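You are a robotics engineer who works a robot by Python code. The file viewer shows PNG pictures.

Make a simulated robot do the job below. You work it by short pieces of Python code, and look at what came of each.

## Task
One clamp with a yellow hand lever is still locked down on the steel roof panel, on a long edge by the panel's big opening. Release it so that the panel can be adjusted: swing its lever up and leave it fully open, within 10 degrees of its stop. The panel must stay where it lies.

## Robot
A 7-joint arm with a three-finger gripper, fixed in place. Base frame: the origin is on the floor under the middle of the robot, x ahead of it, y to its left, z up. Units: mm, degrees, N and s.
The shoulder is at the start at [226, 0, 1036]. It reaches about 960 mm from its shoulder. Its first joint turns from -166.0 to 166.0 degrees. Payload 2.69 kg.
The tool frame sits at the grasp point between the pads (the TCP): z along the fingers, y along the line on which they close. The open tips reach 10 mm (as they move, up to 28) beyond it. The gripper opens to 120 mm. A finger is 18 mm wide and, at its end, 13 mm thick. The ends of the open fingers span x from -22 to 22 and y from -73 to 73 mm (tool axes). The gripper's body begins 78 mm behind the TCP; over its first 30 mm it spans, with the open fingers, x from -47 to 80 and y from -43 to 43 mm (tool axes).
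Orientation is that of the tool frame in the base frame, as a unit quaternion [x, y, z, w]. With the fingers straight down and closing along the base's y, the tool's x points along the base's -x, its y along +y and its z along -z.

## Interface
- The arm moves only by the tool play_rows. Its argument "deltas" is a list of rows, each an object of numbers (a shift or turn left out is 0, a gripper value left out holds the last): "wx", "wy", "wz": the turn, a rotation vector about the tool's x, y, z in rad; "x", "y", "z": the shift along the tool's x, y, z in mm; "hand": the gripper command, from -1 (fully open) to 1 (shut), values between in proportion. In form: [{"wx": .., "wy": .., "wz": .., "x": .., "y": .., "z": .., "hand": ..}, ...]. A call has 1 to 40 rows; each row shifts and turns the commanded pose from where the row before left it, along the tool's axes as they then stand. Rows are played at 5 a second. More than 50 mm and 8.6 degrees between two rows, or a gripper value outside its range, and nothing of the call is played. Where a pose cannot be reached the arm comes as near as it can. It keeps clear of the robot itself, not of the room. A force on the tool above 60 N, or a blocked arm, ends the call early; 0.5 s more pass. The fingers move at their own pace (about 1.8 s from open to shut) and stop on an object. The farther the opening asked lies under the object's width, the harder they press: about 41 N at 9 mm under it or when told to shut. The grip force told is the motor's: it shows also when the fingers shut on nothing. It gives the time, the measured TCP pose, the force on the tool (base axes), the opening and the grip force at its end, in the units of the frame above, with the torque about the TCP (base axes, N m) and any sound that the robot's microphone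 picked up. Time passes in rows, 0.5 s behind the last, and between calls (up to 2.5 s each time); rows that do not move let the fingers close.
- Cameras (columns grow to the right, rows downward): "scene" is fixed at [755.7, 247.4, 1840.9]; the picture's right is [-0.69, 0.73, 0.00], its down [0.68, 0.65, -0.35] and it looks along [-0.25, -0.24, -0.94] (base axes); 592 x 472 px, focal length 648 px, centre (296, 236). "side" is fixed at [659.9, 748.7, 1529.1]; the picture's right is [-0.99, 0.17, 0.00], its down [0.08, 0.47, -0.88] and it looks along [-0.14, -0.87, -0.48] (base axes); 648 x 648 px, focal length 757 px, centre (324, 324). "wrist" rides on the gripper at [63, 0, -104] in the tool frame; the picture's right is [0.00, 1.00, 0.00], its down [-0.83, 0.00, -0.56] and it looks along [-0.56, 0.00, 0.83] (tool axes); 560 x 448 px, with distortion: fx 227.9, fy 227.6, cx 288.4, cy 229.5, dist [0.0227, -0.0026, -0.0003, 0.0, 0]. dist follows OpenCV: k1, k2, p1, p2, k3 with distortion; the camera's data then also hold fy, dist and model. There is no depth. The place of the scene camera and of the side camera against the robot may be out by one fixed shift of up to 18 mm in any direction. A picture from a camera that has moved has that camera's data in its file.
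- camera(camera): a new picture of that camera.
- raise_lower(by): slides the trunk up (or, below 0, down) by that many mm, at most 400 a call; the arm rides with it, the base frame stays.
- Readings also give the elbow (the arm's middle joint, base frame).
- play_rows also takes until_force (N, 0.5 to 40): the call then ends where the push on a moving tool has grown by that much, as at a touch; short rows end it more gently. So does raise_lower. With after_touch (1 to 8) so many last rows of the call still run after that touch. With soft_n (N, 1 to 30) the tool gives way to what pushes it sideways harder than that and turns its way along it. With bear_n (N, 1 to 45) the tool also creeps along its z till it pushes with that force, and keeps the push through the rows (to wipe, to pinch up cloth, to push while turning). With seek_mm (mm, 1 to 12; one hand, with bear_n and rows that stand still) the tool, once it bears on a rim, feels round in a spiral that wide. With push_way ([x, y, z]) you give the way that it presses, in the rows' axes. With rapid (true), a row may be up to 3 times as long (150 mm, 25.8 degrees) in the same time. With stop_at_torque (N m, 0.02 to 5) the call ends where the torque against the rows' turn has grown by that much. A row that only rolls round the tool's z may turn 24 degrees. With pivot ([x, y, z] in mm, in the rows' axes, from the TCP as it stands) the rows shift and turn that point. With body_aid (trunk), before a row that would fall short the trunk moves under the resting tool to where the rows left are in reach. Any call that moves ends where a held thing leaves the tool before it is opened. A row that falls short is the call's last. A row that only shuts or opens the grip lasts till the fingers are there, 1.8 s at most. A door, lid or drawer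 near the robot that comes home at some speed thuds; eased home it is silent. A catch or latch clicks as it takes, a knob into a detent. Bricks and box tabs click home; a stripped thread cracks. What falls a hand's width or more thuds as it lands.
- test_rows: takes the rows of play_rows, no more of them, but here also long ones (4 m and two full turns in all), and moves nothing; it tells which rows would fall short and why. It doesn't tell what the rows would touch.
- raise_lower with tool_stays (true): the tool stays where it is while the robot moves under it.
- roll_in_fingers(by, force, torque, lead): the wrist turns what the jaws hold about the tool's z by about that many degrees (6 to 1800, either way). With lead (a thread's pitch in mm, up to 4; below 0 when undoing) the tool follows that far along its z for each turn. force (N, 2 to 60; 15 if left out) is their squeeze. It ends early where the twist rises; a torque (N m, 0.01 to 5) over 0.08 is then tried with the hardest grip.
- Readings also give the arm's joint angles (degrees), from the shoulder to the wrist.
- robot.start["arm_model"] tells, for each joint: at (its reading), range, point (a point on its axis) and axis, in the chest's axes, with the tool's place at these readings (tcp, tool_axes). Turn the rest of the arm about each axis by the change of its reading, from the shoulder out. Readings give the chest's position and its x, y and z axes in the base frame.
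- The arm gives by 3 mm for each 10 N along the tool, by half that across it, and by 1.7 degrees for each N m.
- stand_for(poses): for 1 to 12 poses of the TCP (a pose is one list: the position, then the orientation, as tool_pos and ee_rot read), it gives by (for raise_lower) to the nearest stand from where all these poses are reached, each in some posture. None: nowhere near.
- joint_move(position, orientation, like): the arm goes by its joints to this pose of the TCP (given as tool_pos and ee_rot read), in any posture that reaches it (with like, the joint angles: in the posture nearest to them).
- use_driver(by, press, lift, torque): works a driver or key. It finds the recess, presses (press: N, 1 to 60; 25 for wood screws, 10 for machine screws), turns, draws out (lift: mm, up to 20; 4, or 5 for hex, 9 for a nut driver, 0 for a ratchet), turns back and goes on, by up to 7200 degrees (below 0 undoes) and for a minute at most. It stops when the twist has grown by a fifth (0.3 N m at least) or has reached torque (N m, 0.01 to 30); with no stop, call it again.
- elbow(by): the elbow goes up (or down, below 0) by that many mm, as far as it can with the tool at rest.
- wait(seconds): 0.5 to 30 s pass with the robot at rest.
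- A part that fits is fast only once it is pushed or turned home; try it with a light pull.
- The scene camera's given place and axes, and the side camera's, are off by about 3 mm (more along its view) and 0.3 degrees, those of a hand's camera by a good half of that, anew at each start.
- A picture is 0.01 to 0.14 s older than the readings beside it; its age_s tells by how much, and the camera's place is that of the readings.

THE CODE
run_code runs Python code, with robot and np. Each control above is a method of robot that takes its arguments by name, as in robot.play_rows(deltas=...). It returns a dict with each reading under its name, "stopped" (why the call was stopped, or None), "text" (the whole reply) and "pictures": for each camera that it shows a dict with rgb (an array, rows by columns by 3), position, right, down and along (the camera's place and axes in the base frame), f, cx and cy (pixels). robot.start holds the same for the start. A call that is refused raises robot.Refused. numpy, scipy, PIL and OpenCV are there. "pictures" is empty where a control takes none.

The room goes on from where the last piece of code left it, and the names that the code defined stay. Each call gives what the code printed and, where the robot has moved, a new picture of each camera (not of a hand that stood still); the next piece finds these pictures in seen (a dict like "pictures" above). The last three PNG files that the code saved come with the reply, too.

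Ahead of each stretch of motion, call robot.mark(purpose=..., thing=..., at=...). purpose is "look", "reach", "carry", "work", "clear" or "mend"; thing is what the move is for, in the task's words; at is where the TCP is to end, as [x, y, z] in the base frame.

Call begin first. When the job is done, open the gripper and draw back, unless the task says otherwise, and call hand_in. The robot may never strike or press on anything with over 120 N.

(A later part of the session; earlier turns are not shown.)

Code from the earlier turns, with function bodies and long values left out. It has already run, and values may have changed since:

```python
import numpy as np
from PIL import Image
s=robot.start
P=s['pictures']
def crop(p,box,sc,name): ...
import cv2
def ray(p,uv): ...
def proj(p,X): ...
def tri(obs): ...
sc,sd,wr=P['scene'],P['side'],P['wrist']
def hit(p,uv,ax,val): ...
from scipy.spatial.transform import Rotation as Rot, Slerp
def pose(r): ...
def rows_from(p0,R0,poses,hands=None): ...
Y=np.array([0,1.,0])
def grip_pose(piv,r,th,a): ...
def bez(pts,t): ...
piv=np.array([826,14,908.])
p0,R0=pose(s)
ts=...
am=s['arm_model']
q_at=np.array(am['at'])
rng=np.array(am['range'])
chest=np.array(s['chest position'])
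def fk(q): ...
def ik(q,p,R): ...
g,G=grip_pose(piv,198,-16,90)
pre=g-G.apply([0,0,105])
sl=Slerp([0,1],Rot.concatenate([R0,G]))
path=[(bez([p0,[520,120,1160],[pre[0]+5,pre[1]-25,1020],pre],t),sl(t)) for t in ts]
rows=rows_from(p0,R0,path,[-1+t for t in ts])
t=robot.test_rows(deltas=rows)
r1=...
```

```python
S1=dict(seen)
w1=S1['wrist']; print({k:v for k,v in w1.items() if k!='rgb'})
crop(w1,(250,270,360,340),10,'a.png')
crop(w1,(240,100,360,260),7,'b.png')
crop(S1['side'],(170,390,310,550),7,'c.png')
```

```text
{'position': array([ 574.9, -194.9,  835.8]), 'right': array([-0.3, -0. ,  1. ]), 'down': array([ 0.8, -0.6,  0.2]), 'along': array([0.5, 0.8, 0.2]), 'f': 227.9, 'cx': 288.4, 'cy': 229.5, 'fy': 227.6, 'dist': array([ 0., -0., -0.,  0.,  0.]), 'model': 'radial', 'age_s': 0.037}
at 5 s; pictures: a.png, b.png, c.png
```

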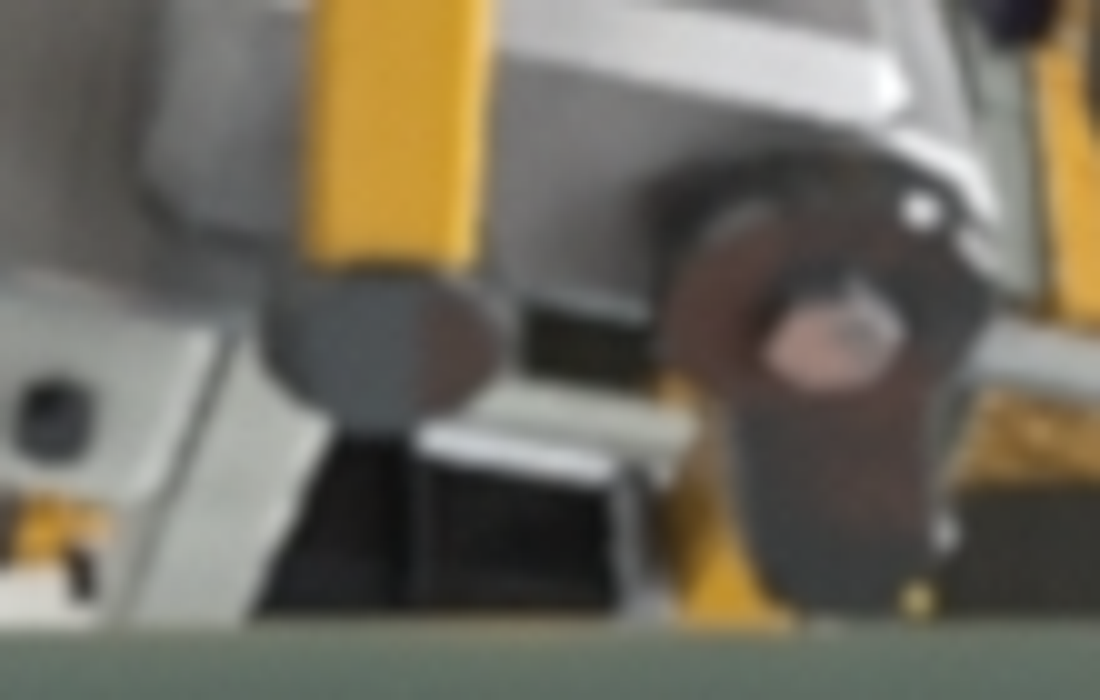

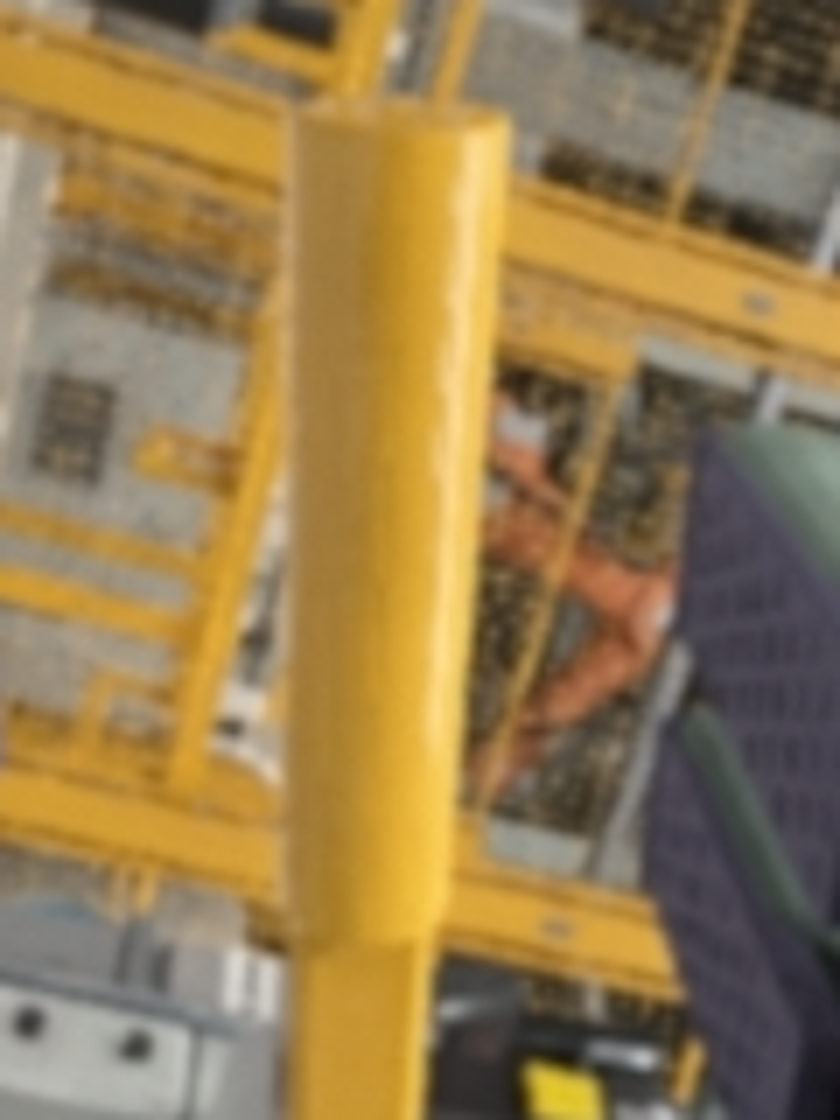

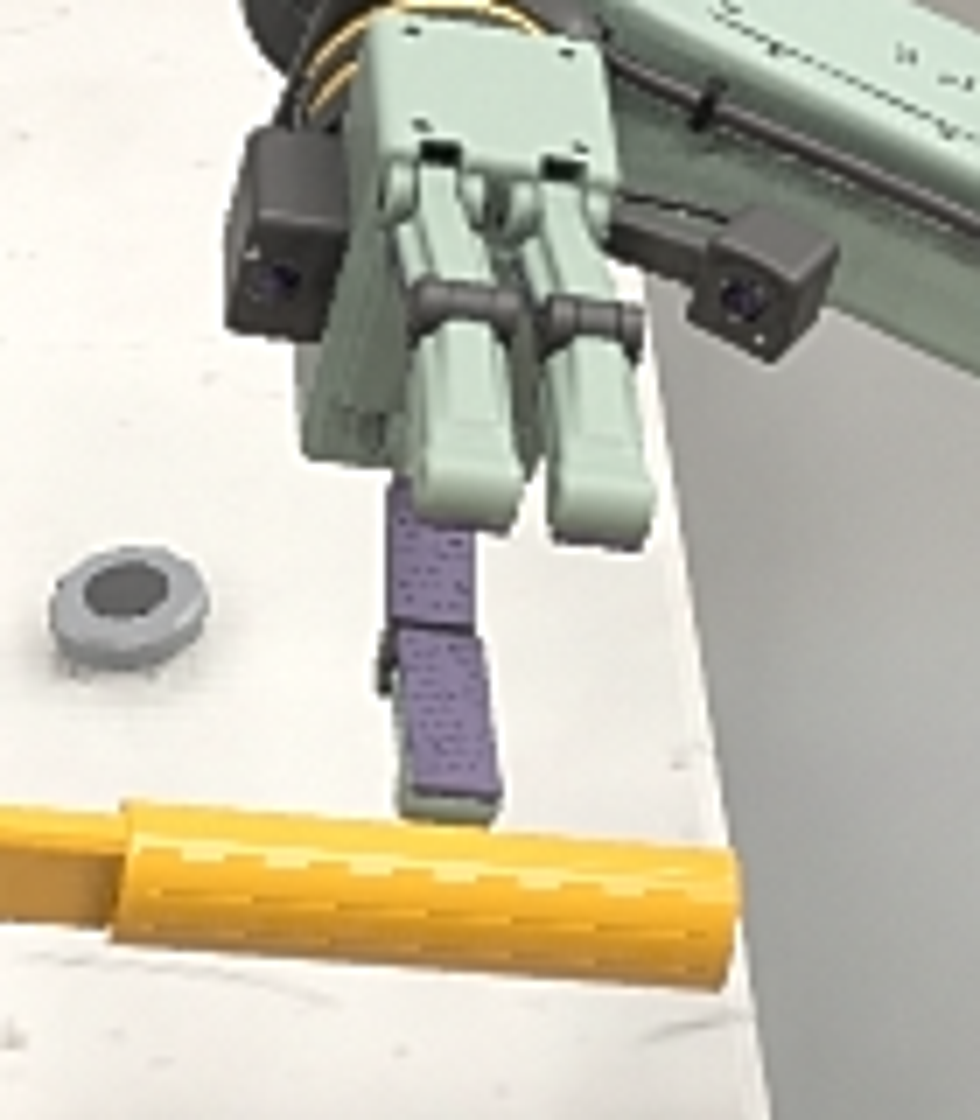

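```python
from scipy.optimize import least_squares
cams={'sc':sc,'sd':sd,'w0':wr,'w1':w1}
Rw={'w0':R0,'w1':pose(r1)[1]}
obs={'tip':{'sc':(260.6,292.4),'sd':(274.5,521.2),'w0':(205,239.5),'w1':(297.1,116.1)},
'grip0':{'sc':(208.4,337.6),'sd':(187.5,514.5),'w0':(209.5,280.8),'w1':(292.4,229.5)},
'ylabel':{'sc':(191.4,396),'sd':(113.8,510),'w0':(230.5,320),'w1':(320.5,256.5)},
'eye':{'sc':(72,227),'sd':(188.5,475.5),'w0':(112,221)},
'bolt':{'sc':(185,444.4),'sd':(60,522.5)},
'hub':{'w1':(288.3,305.2),'w0':(212.8,322.5)},
'thumb':{'sd':(170+457/7,390+797/7),'sc':(206,287.5)},
}
del obs['thumb']
names=list(obs)
X0=np.array([tri([(cams[c],uv) for c,uv in obs[n].items()])[0] for n in names])
def adj(p,dt,dr):
    q=dict(p);R=Rot.from_rotvec(dr);q['position']=p['position']+dt
    for k in('right','down','along'):q[k]=R.apply(p[k])
    return q
def build(x):
    c={'sc':adj(sc,x[0:3]+x[3:6],x[6:9]),'sd':adj(sd,x[0:3]+x[9:12],x[12:15])}
    for k in Rw: c[k]=adj(cams[k],Rw[k].apply(x[15:18]),Rw[k].apply(x[18:21]))
    return c
sig=np.r_[[9]*3,[3]*3,[np.radians(.3)]*3,[3]*3,[np.radians(.3)]*3,[1.7]*3,[np.radians(.2)]*3]
def res(x):
    c=build(x);X=x[21:].reshape(-1,3);r=[x[:21]/sig]
    for n,Xi in zip(names,X):
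        for k,uv in obs[n].items(): r.append((proj(c[k],Xi)-uv)/0.7)
    return np.concatenate(r)
sol=least_squares(res,np.r_[np.zeros(21),X0.ravel()],x_scale=np.r_[sig,np.ones(X0.size)])
X=dict(zip(names,sol.x[21:].reshape(-1,3)));C=build(sol.x)
print(sol.cost,sol.x[:21]/sig)
cov=np.linalg.inv(sol.jac.T@sol.jac);sdv=np.sqrt(np.diag(cov))[21:].reshape(-1,3)
for n,e in zip(names,sdv): print(n,X[n],e,[ (k,(proj(C[k],X[n])-uv)) for k,uv in obs[n].items()])
d=X['grip0']-X['tip'];print('len',np.linalg.norm(d),'elev',np.degrees(np.arctan2(d[2],d[0])),'yaw',np.degrees(np.arctan2(d[1],d[0])))
for yy in (4,6,8,10,12): print(hit(C['w1'],(288.3,305.2),1,yy))
print('dia',(510-292)/7/227.9*((X['tip']-w1['position'])@w1['along']))
fb=hit(C['sd'],(126.3,190.8),2,X['bolt'][2]);print('far bolt',fb)
ft=hit(C['sd'],(140.6,110.3),1,fb[1]+X['tip'][1]-X['bolt'][1]);print('far tip',ft, ft-fb+X['bolt'])
```

```text
11.428609737627875 [-0.1 -0.7  0.7  0.5  0.5  0.2  0.1 -0.2  0.  -0.5 -0.7  0.   0.   0.  -0.3 -0.1  0.9 -0.2 -0.5 -0.4 -1. ]
tip [599.2  14.8 852.8] [1.8 1.6 1.3] [('sc', array([-0.3, -0.2])), ('sd', array([0.2, 0.3])), ('w0', array([0.1, 0.1])), ('w1', array([0.1, 0. ]))]
grip0 [707.4  14.4 882. ] [2.  1.5 1.3] [('sc', array([0., 0.])), ('sd', array([-1. , -0.8])), ('w0', array([ 0.1, -0.8])), ('w1', array([-0.2, -0.7]))]
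ylabel [781.4  71.7 950.7] [2.1 1.5 1.5] [('sc', array([ 0.5, -0. ])), ('sd', array([0.4, 0.3])), ('w0', array([-0.5,  1.2])), ('w1', array([-0.4,  0.5]))]
eye [ 726.3 -438.4  569.8] [3.  5.  5.4] [('sc', array([ 0. , -0.2])), ('sd', array([0. , 0.3])), ('w0', array([-0.2,  0.5]))]
bolt [828.6 115.  980.5] [2.2 2.  2.5] [('sc', array([-0.3,  0.4])), ('sd', array([ 0.4, -0.1]))]
hub [833.6  12.9 915.9] [2.9 1.7 1.5] [('w1', array([0.5, 0.6])), ('w0', array([ 1., -1.]))]
len 112.12098541701758 elev 15.097743134658419 yaw -0.24950080604103825
[821.5   4.  911.5]
[824.    6.  912.3]
[826.4   8.  913. ]
[828.9  10.  913.8]
[831.4  12.  914.5]
dia 25.94468225993347
far bolt [ 824.4 -952.9  980.5]
far tip [  779.4 -1053.1  1135.3] [ 783.7   14.8 1135.3]
at 5 s; pictures: none, as the robot has not moved
```

```python
piv=np.array([826,12,913.]); RAD=205
g,G2=grip_pose(piv,RAD,-15,90)
pc,Rc=pose(r1)
sl=Slerp([0,1],Rot.concatenate([Rc,G2]))
us=[0.12,0.32,0.55,0.76,0.91,1.0]
path=[(pc+(g-pc)*np.array([min(1,u*1.5),u,min(1,u*1.5)]),sl(u)) for u in us]
rows=rows_from(pc,Rc,path)+[dict(hand=1.0)]
t=robot.test_rows(deltas=rows); print(g,t['text'])
if 'every row is in reach' in t['text']:
    robot.mark(purpose='reach',thing='yellow hand lever of the clamp',at=[float(v) for v in g])
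    r2=robot.play_rows(deltas=rows); print(r2['text'])
```

```text
[628.   12.  859.9] every row is in reach
time_s: 7.7
tool_pos: [629.8, 10.2, 860.4]
ee_rot: [-0.092, 0.701, 0.701, 0.092]
contact_force: [0.5, -0.6, 0.7]
torque: [-0.02, 0.07, -0.01]
width: 24.9
grip_force: 39.0
joint angles: [69.4, 23.4, -49.7, 105.0, -63.8, 100.4, -165.3]
elbow: [309.0, -143.5, 714.4]
joints allow a turn about the tool's z of: [360.0, -10.0]
trunk travel left (down, up): [-613.0, 0.0]
chest position: [125.9, 0.5, 1034.5]
chest axes: [[1.0, 0.0, 0.0], [0.0, 1.0, 0.0], [0.0, 0.0, 1.0]]
at 8 s; pictures: scene, wrist, side
```

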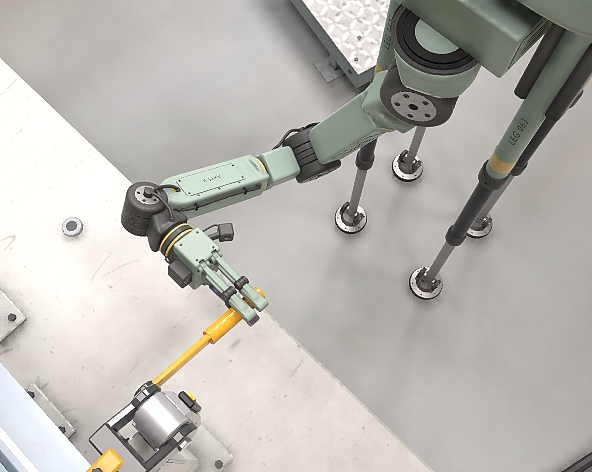

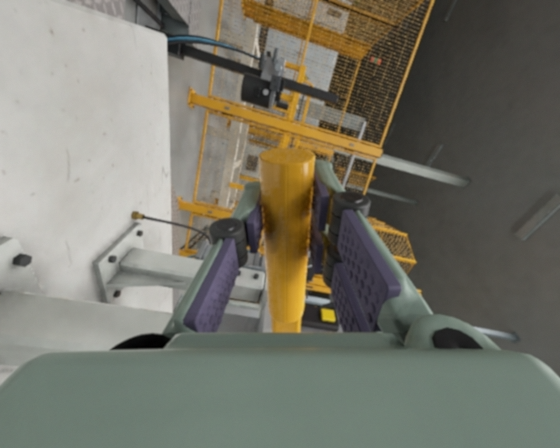

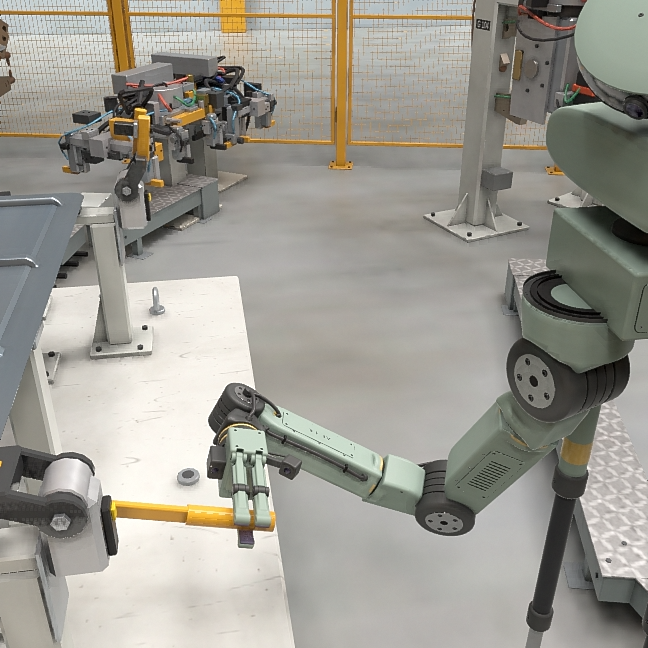

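```python
def arc_rows(p,R,steps):
    poses=[];a=0
    for st in steps:
        a+=st;Q=Rot.from_rotvec(Y*np.radians(a))
        poses.append((piv+Q.apply(p-piv),Q*R))
    return rows_from(p,R,poses),poses[-1][0]
def state(r):
    p,R=pose(r);d=p-piv
    th=np.degrees(np.arctan2(d[2],-d[0]));F=np.array(r['contact_force'])
    t=np.radians(th)
    print('angle %.1f radius %.1f Ftan %.1f Frad %.1f Fy %.1f'%(th,np.hypot(d[0],d[2]),F@[np.sin(t),0,np.cos(t)],F@[-np.cos(t),0,np.sin(t)],F[1]))
pc,Rc=pose(r2)
rows,end=arc_rows(pc,Rc,[1,1.5,2,2,2,2,2,2.5,3,3,3,3,3,3,2])
t=robot.test_rows(deltas=rows); print(end,t['text'])
if 'every row is in reach' in t['text']:
    robot.mark(purpose='work',thing='yellow hand lever of the clamp',at=[float(v) for v in grip_pose(piv,203,80,90)[0]])
    r3=robot.play_rows(deltas=rows); print(r3['text']); state(r3)
```

```text
[635.1  10.2 982.4] every row is in reach
time_s: 11.1
tool_pos: [636.5, 10.1, 979.9]
ee_rot: [0.125, 0.696, 0.696, -0.124]
contact_force: [0.6, 1.8, -8.3]
torque: [-0.24, 0.24, 0.06]
width: 24.9
grip_force: 40.7
joint angles: [67.4, 38.2, -49.1, 110.1, -53.2, 88.8, -119.2]
elbow: [344.5, -212.4, 768.1]
joints allow a turn about the tool's z of: [360.0, -60.0]
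trunk travel left (down, up): [-613.0, 0.0]
chest position: [126.4, 0.6, 1034.5]
chest axes: [[1.0, 0.0, -0.0006], [0.0, 1.0, -0.0002], [0.0006, 0.0002, 1.0]]
angle 19.4 radius 201.0 Ftan -7.6 Frad -3.3 Fy 1.8
at 11 s; pictures: scene, wrist, side
```

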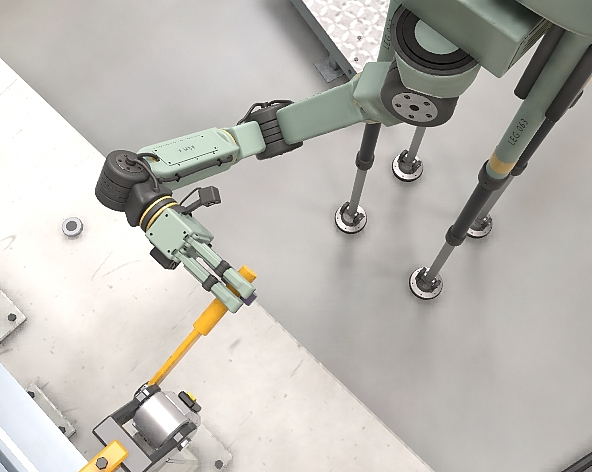

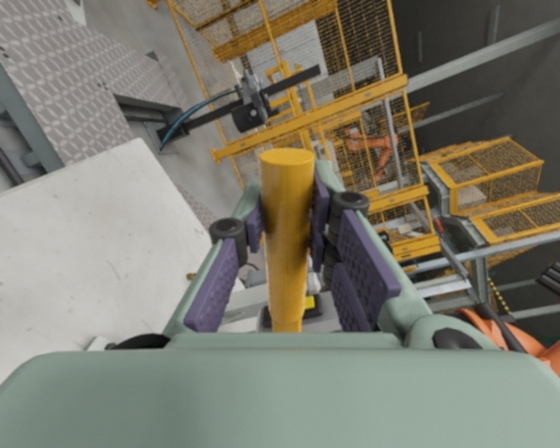

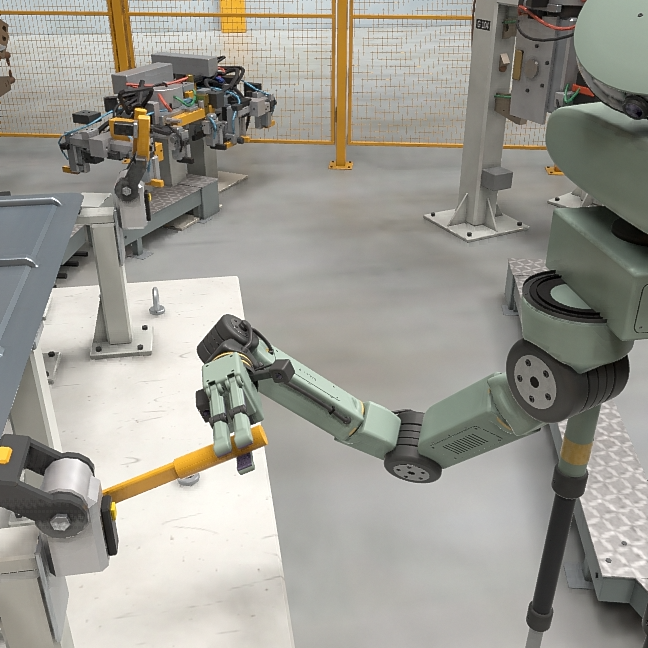

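```python
pc,Rc=grip_pose(piv,202,20,90); pc[1]=10.2
rows,end=arc_rows(pc,Rc,[2,3.5,4.5,5,5,5,5,5,4.5,4,3,2,1.5])
t=robot.test_rows(deltas=rows); print(end,t['text'])
if 'every row is in reach' in t['text']:
    r4=robot.play_rows(deltas=rows); print(r4['text']); state(r4)
```

```text
[ 756.9   10.2 1102.8] every row is in reach
time_s: 14.0
tool_pos: [757.6, 10.5, 1098.3]
ee_rot: [0.41, 0.578, 0.573, -0.412]
contact_force: [1.5, 2.4, -24.3]
torque: [-0.1, 0.57, -0.02]
width: 24.9
grip_force: 41.1
joint angles: [53.9, 67.1, -49.5, 84.4, -39.2, 80.6, -74.6]
elbow: [448.8, -259.7, 917.5]
joints allow a turn about the tool's z of: [300.0, -110.0]
trunk travel left (down, up): [-613.0, 0.0]
chest position: [128.2, 0.2, 1034.8]
chest axes: [[1.0, 0.0, -0.0023], [0.0, 1.0, -0.0003], [0.0023, 0.0003, 1.0]]
angle 69.7 radius 197.5 Ftan -7.0 Frad -23.3 Fy 2.4
at 14 s; pictures: scene, wrist, side
```

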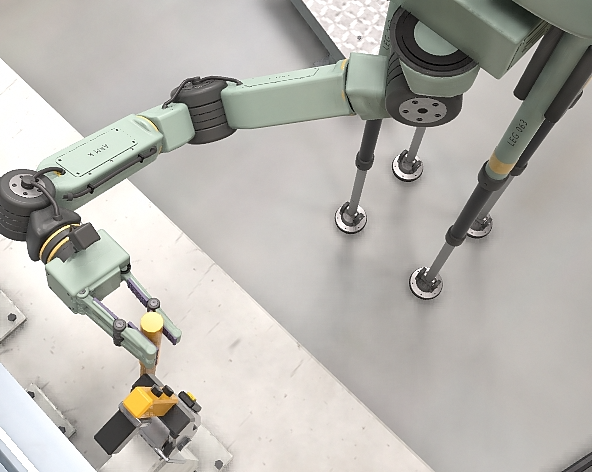

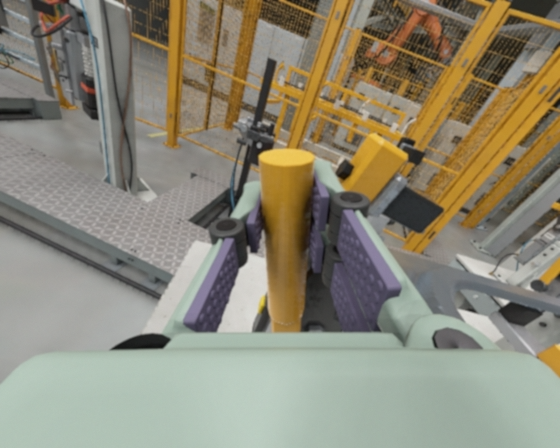

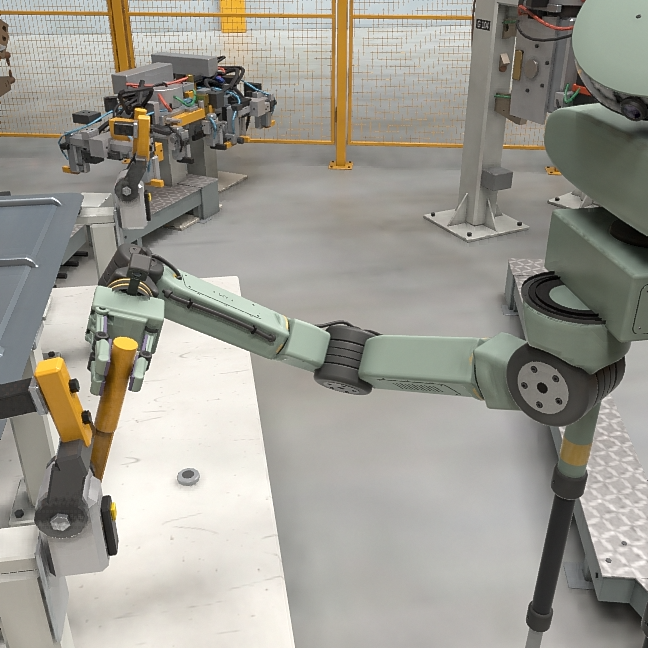

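```python
pts=np.array([[629.8,860.4],[636.5,979.9],[757.6,1098.3]])
A=np.c_[2*pts,np.ones(3)];c=np.linalg.solve(A,(pts**2).sum(1));print('circle',c[:2],np.sqrt(c[2]+c[0]**2+c[1]**2))
pc,Rc=end.copy(),grip_pose(piv,202,70,90)[1]
piv=np.array([826,12,908.5])
pm=pose(r4)[0]; d=pm-piv; rad=np.hypot(d[0],d[2])-0.5
th0=np.degrees(np.arctan2(pc[2]-piv[2],piv[0]-pc[0])); print(rad,th0)
def gp(th,r=None):
    p,R=grip_pose(piv,r or rad,th,90); p[1]=10.5; return p,R
pa=[gp(th0+1.5,rad+2.5),gp(th0+3.5)]
r5=robot.play_rows(deltas=rows_from(pc,Rc,pa)); print(r5['text']); state(r5)
if r5['stopped'] is None and np.linalg.norm(r5['contact_force'])<20:
    pb=[gp(th0+3.5+1.2*i) for i in range(1,21)]
    r6=robot.play_rows(deltas=rows_from(*pa[-1],pb),until_force=8); print(r6['text']); state(r6)
```

```text
circle [823.8 909.5] 200.1061490091314
201.24885377617386 70.42759226382618
time_s: 14.8
tool_pos: [770.2, 10.5, 1102.1]
ee_rot: [0.429, 0.564, 0.561, -0.428]
contact_force: [-3.6, 1.0, -15.3]
torque: [0.26, 0.51, 0.07]
width: 24.9
grip_force: 40.7
joint angles: [52.5, 68.7, -49.9, 81.2, -38.4, 80.9, -72.4]
elbow: [454.8, -256.1, 926.3]
joints allow a turn about the tool's z of: [300.0, -110.0]
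trunk travel left (down, up): [-613.0, 0.0]
chest position: [127.3, -0.2, 1033.8]
chest axes: [[1.0, 0.0, -0.001], [0.0, 1.0, -0.0001], [0.001, 0.0001, 1.0]]
angle 73.9 radius 201.5 Ftan -7.7 Frad -13.7 Fy 1.0
time_s: 16.6
tool_pos: [786.9, 10.1, 1104.5]
ee_rot: [0.454, 0.545, 0.54, -0.454]
contact_force: [-3.7, 0.0, -17.1]
torque: [-0.13, 0.06, -0.02]
width: 24.9
grip_force: 40.4
joint angles: [50.5, 71.0, -50.2, 76.6, -37.4, 81.8, -69.0]
elbow: [467.5, -249.5, 936.0]
joints allow a turn about the tool's z of: [290.0, -110.0]
trunk travel left (down, up): [-612.0, 1.0]
chest position: [127.5, -0.3, 1033.6]
chest axes: [[1.0, 0.0, -0.0012], [0.0, 1.0, 0.0001], [0.0012, -0.0001, 1.0]]
stopped in row 6: the force on the tool changed by as much as was asked; the commanded pose now lies on the row's line, as far along as the tool got
angle 78.7 radius 199.9 Ftan -7.0 Frad -16.0 Fy 0.0
at 17 s; pictures: scene, wrist, side
```

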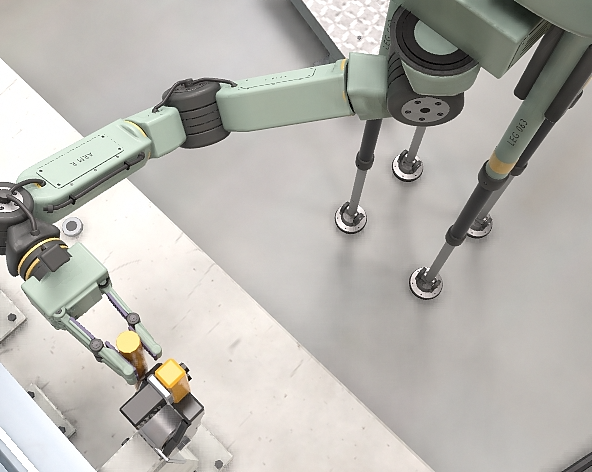

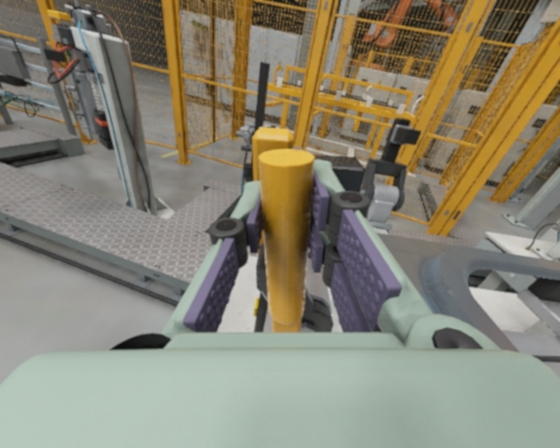

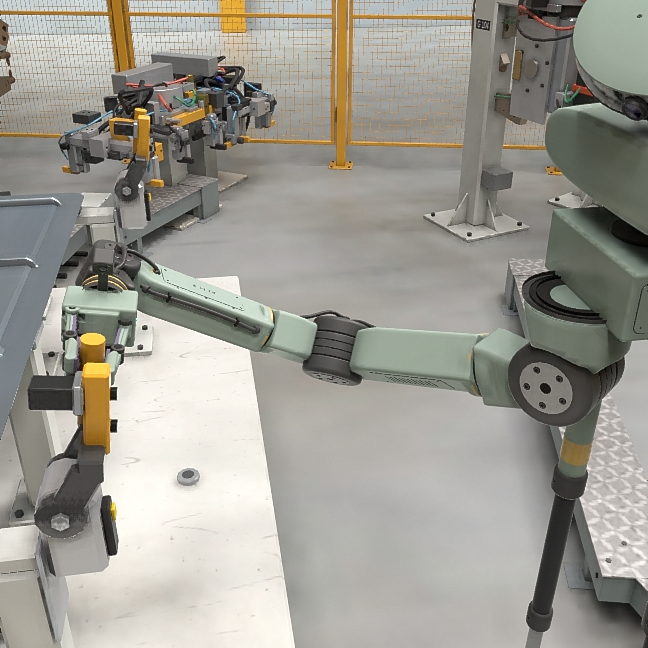

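```python
S2=dict(seen)
crop(S2['side'],(10,300,160,580),4,'a.png')
crop(S2['scene'],(80,310,220,460),8,'b.png')
# near clamp shifted onto the far clamp, drawn in the side picture
tipn=tri([(C['sc'],(128.5,341.5)),(C['sd'],(92.5,338.5))]);print('tip',tipn)
bar=tri([(C['sc'],(171,373)),(C['sd'],(96.5,370))]);print('bar top',bar)
off=fb-X['bolt']
print('on far clamp: tip',proj(C['sd'],tipn[0]+off),'seen (140.6,110.3); bar',proj(C['sd'],bar[0]+off),'seen (144,116.9)')
d=tipn[0]-np.array([824,14,909.5]);print(np.degrees(np.arctan2(d[2],-d[0])))
```

```text
tip (array([ 783.8,   14.1, 1138.1]), [array([ 0.1, -0.1]), array([-0.1,  0. ])])
bar top (array([ 775. ,   72.2, 1134. ]), [array([ 0.1, -0.2]), array([-0.2,  0. ])])
on far clamp: tip [140.4 109. ] seen (140.6,110.3); bar [143.6 116.7] seen (144,116.9)
80.01586288279155
at 17 s; pictures: a.png, b.png
```

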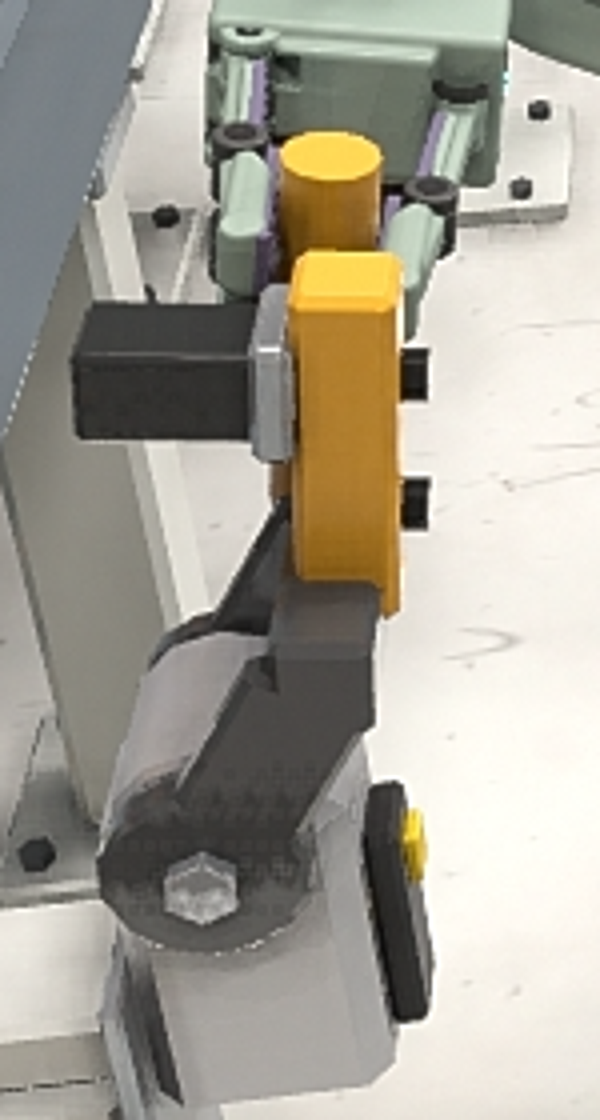

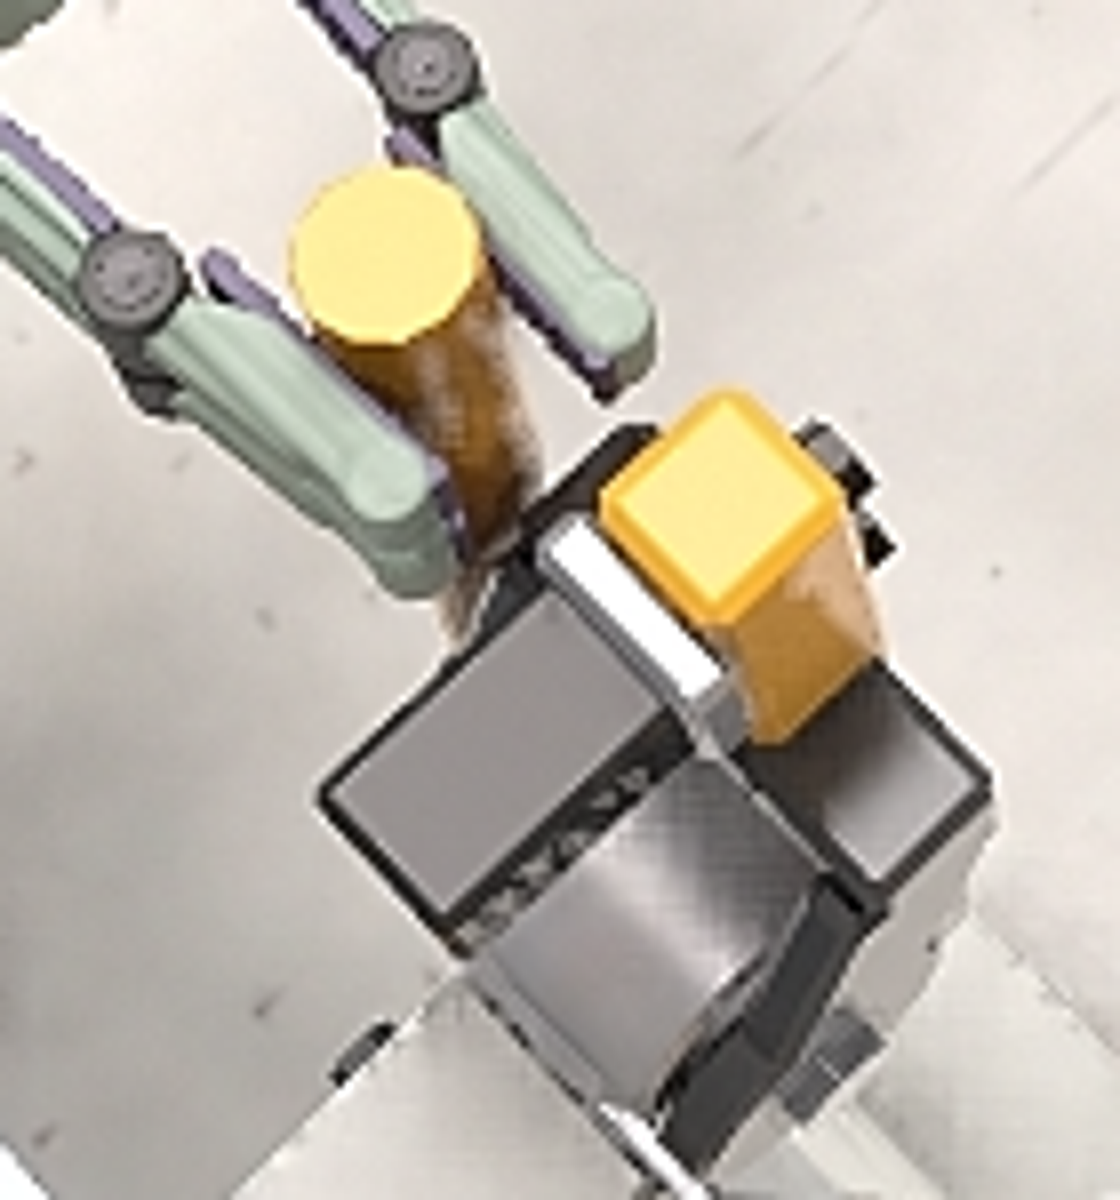

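```python
pc,Rc=pose(r6)
offs=[(0,-10,0),(0,-30,0),(0,-55,0),(-4,-82,2),(-12,-106,5),(-22,-124,8),(-30,-135,10)]
path=[(pc+np.array(o),Rc) for o in offs]
rows=[dict(hand=0.05)]+rows_from(pc,Rc,path,[0.05,-0.1,-0.35,-0.6,-0.85,-1,-1])
t=robot.test_rows(deltas=rows); print(t['text'])
if 'every row is in reach' in t['text']:
    robot.mark(purpose='clear',thing='yellow hand lever of the clamp',at=[float(v) for v in path[-1][0]])
    r7=robot.play_rows(deltas=rows); print(r7['text'])
```

```text
every row is in reach
time_s: 19.9
tool_pos: [757.3, -125.3, 1115.5]
ee_rot: [0.455, 0.542, 0.542, -0.453]
contact_force: [-0.1, 0.5, 0.0]
torque: [-0.01, 0.0, 0.0]
width: 120.0
grip_force: 0.1
joint angles: [56.9, 73.8, -45.6, 64.6, -33.8, 97.9, -70.6]
elbow: [438.2, -280.6, 960.9]
joints allow a turn about the tool's z of: [290.0, -110.0]
trunk travel left (down, up): [-612.0, 1.0]
chest position: [126.3, 0.1, 1035.8]
chest axes: [[1.0, 0.0, 0.0], [0.0, 1.0, -0.0001], [0.0, 0.0001, 1.0]]
at 20 s; pictures: scene, wrist, side
```

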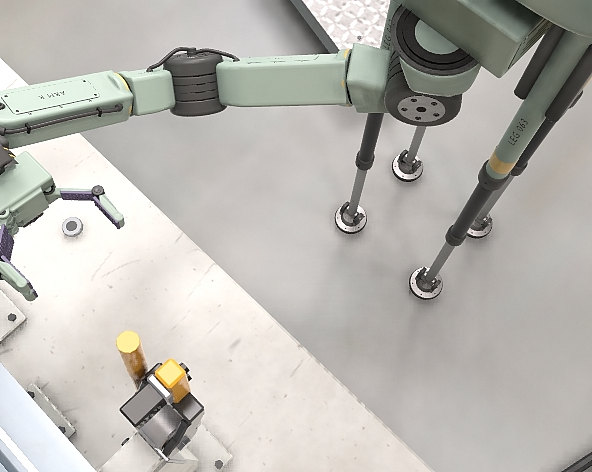

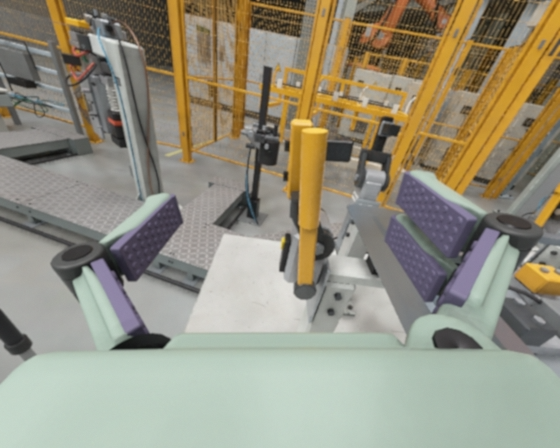

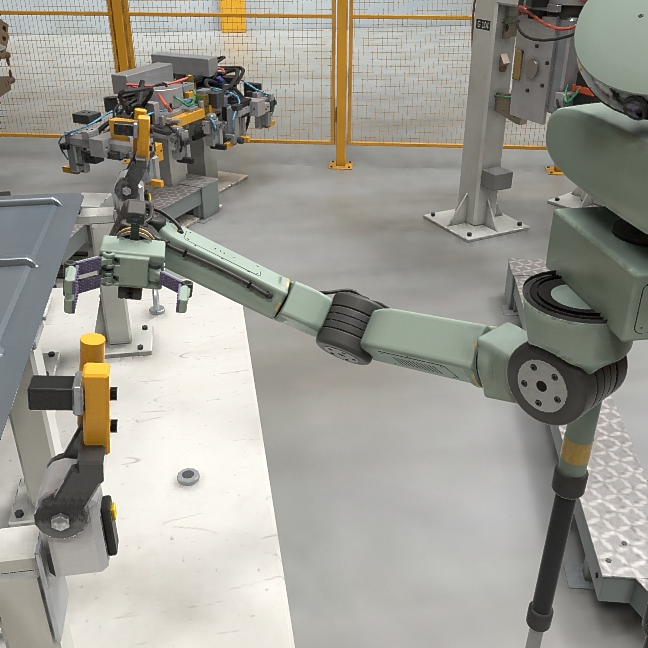

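```python
a=robot.camera(camera='side')['pictures']['side']; b=robot.camera(camera='scene')['pictures']['scene']
def shift(p,q,box):
    x0,y0,x1,y1=box
    f=lambda z:cv2.cvtColor(z['rgb'][y0:y1,x0:x1],cv2.COLOR_RGB2GRAY).astype(np.float32)
    W=np.eye(2,3,dtype=np.float32)
    cc,W=cv2.findTransformECC(f(p),f(q),W,cv2.MOTION_TRANSLATION); return round(cc,3),np.round(W[:,2].astype(float),2).tolist()
print('panel',shift(P['side'],a,(0,185,62,280)))
print('clamp arm',shift(S2['side'],a,(25,385,125,480)),shift(S2['scene'],b,(140,375,210,440)))
Image.fromarray(np.hstack([P['side']['rgb'][170:600,:200],a['rgb'][170:600,:200]])).resize((1000,1075),Image.BICUBIC).save('a.png')
```

```text
panel (0.989, [-0.01, -0.01])
clamp arm (0.996, [-0.04, -0.01]) (0.999, [-0.01, -0.0])
at 20 s; pictures: a.png
```

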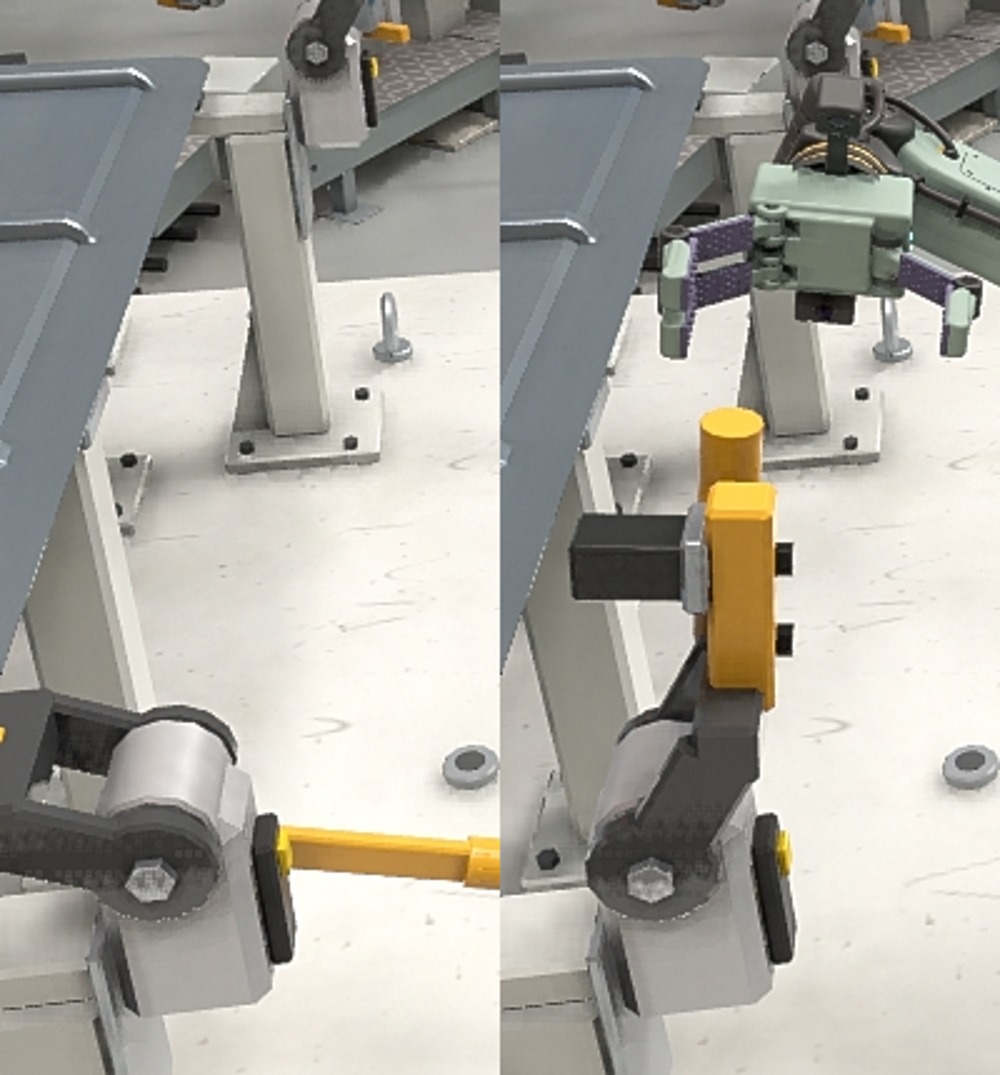

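Request:
hand_in()

```text
Handed in.
```

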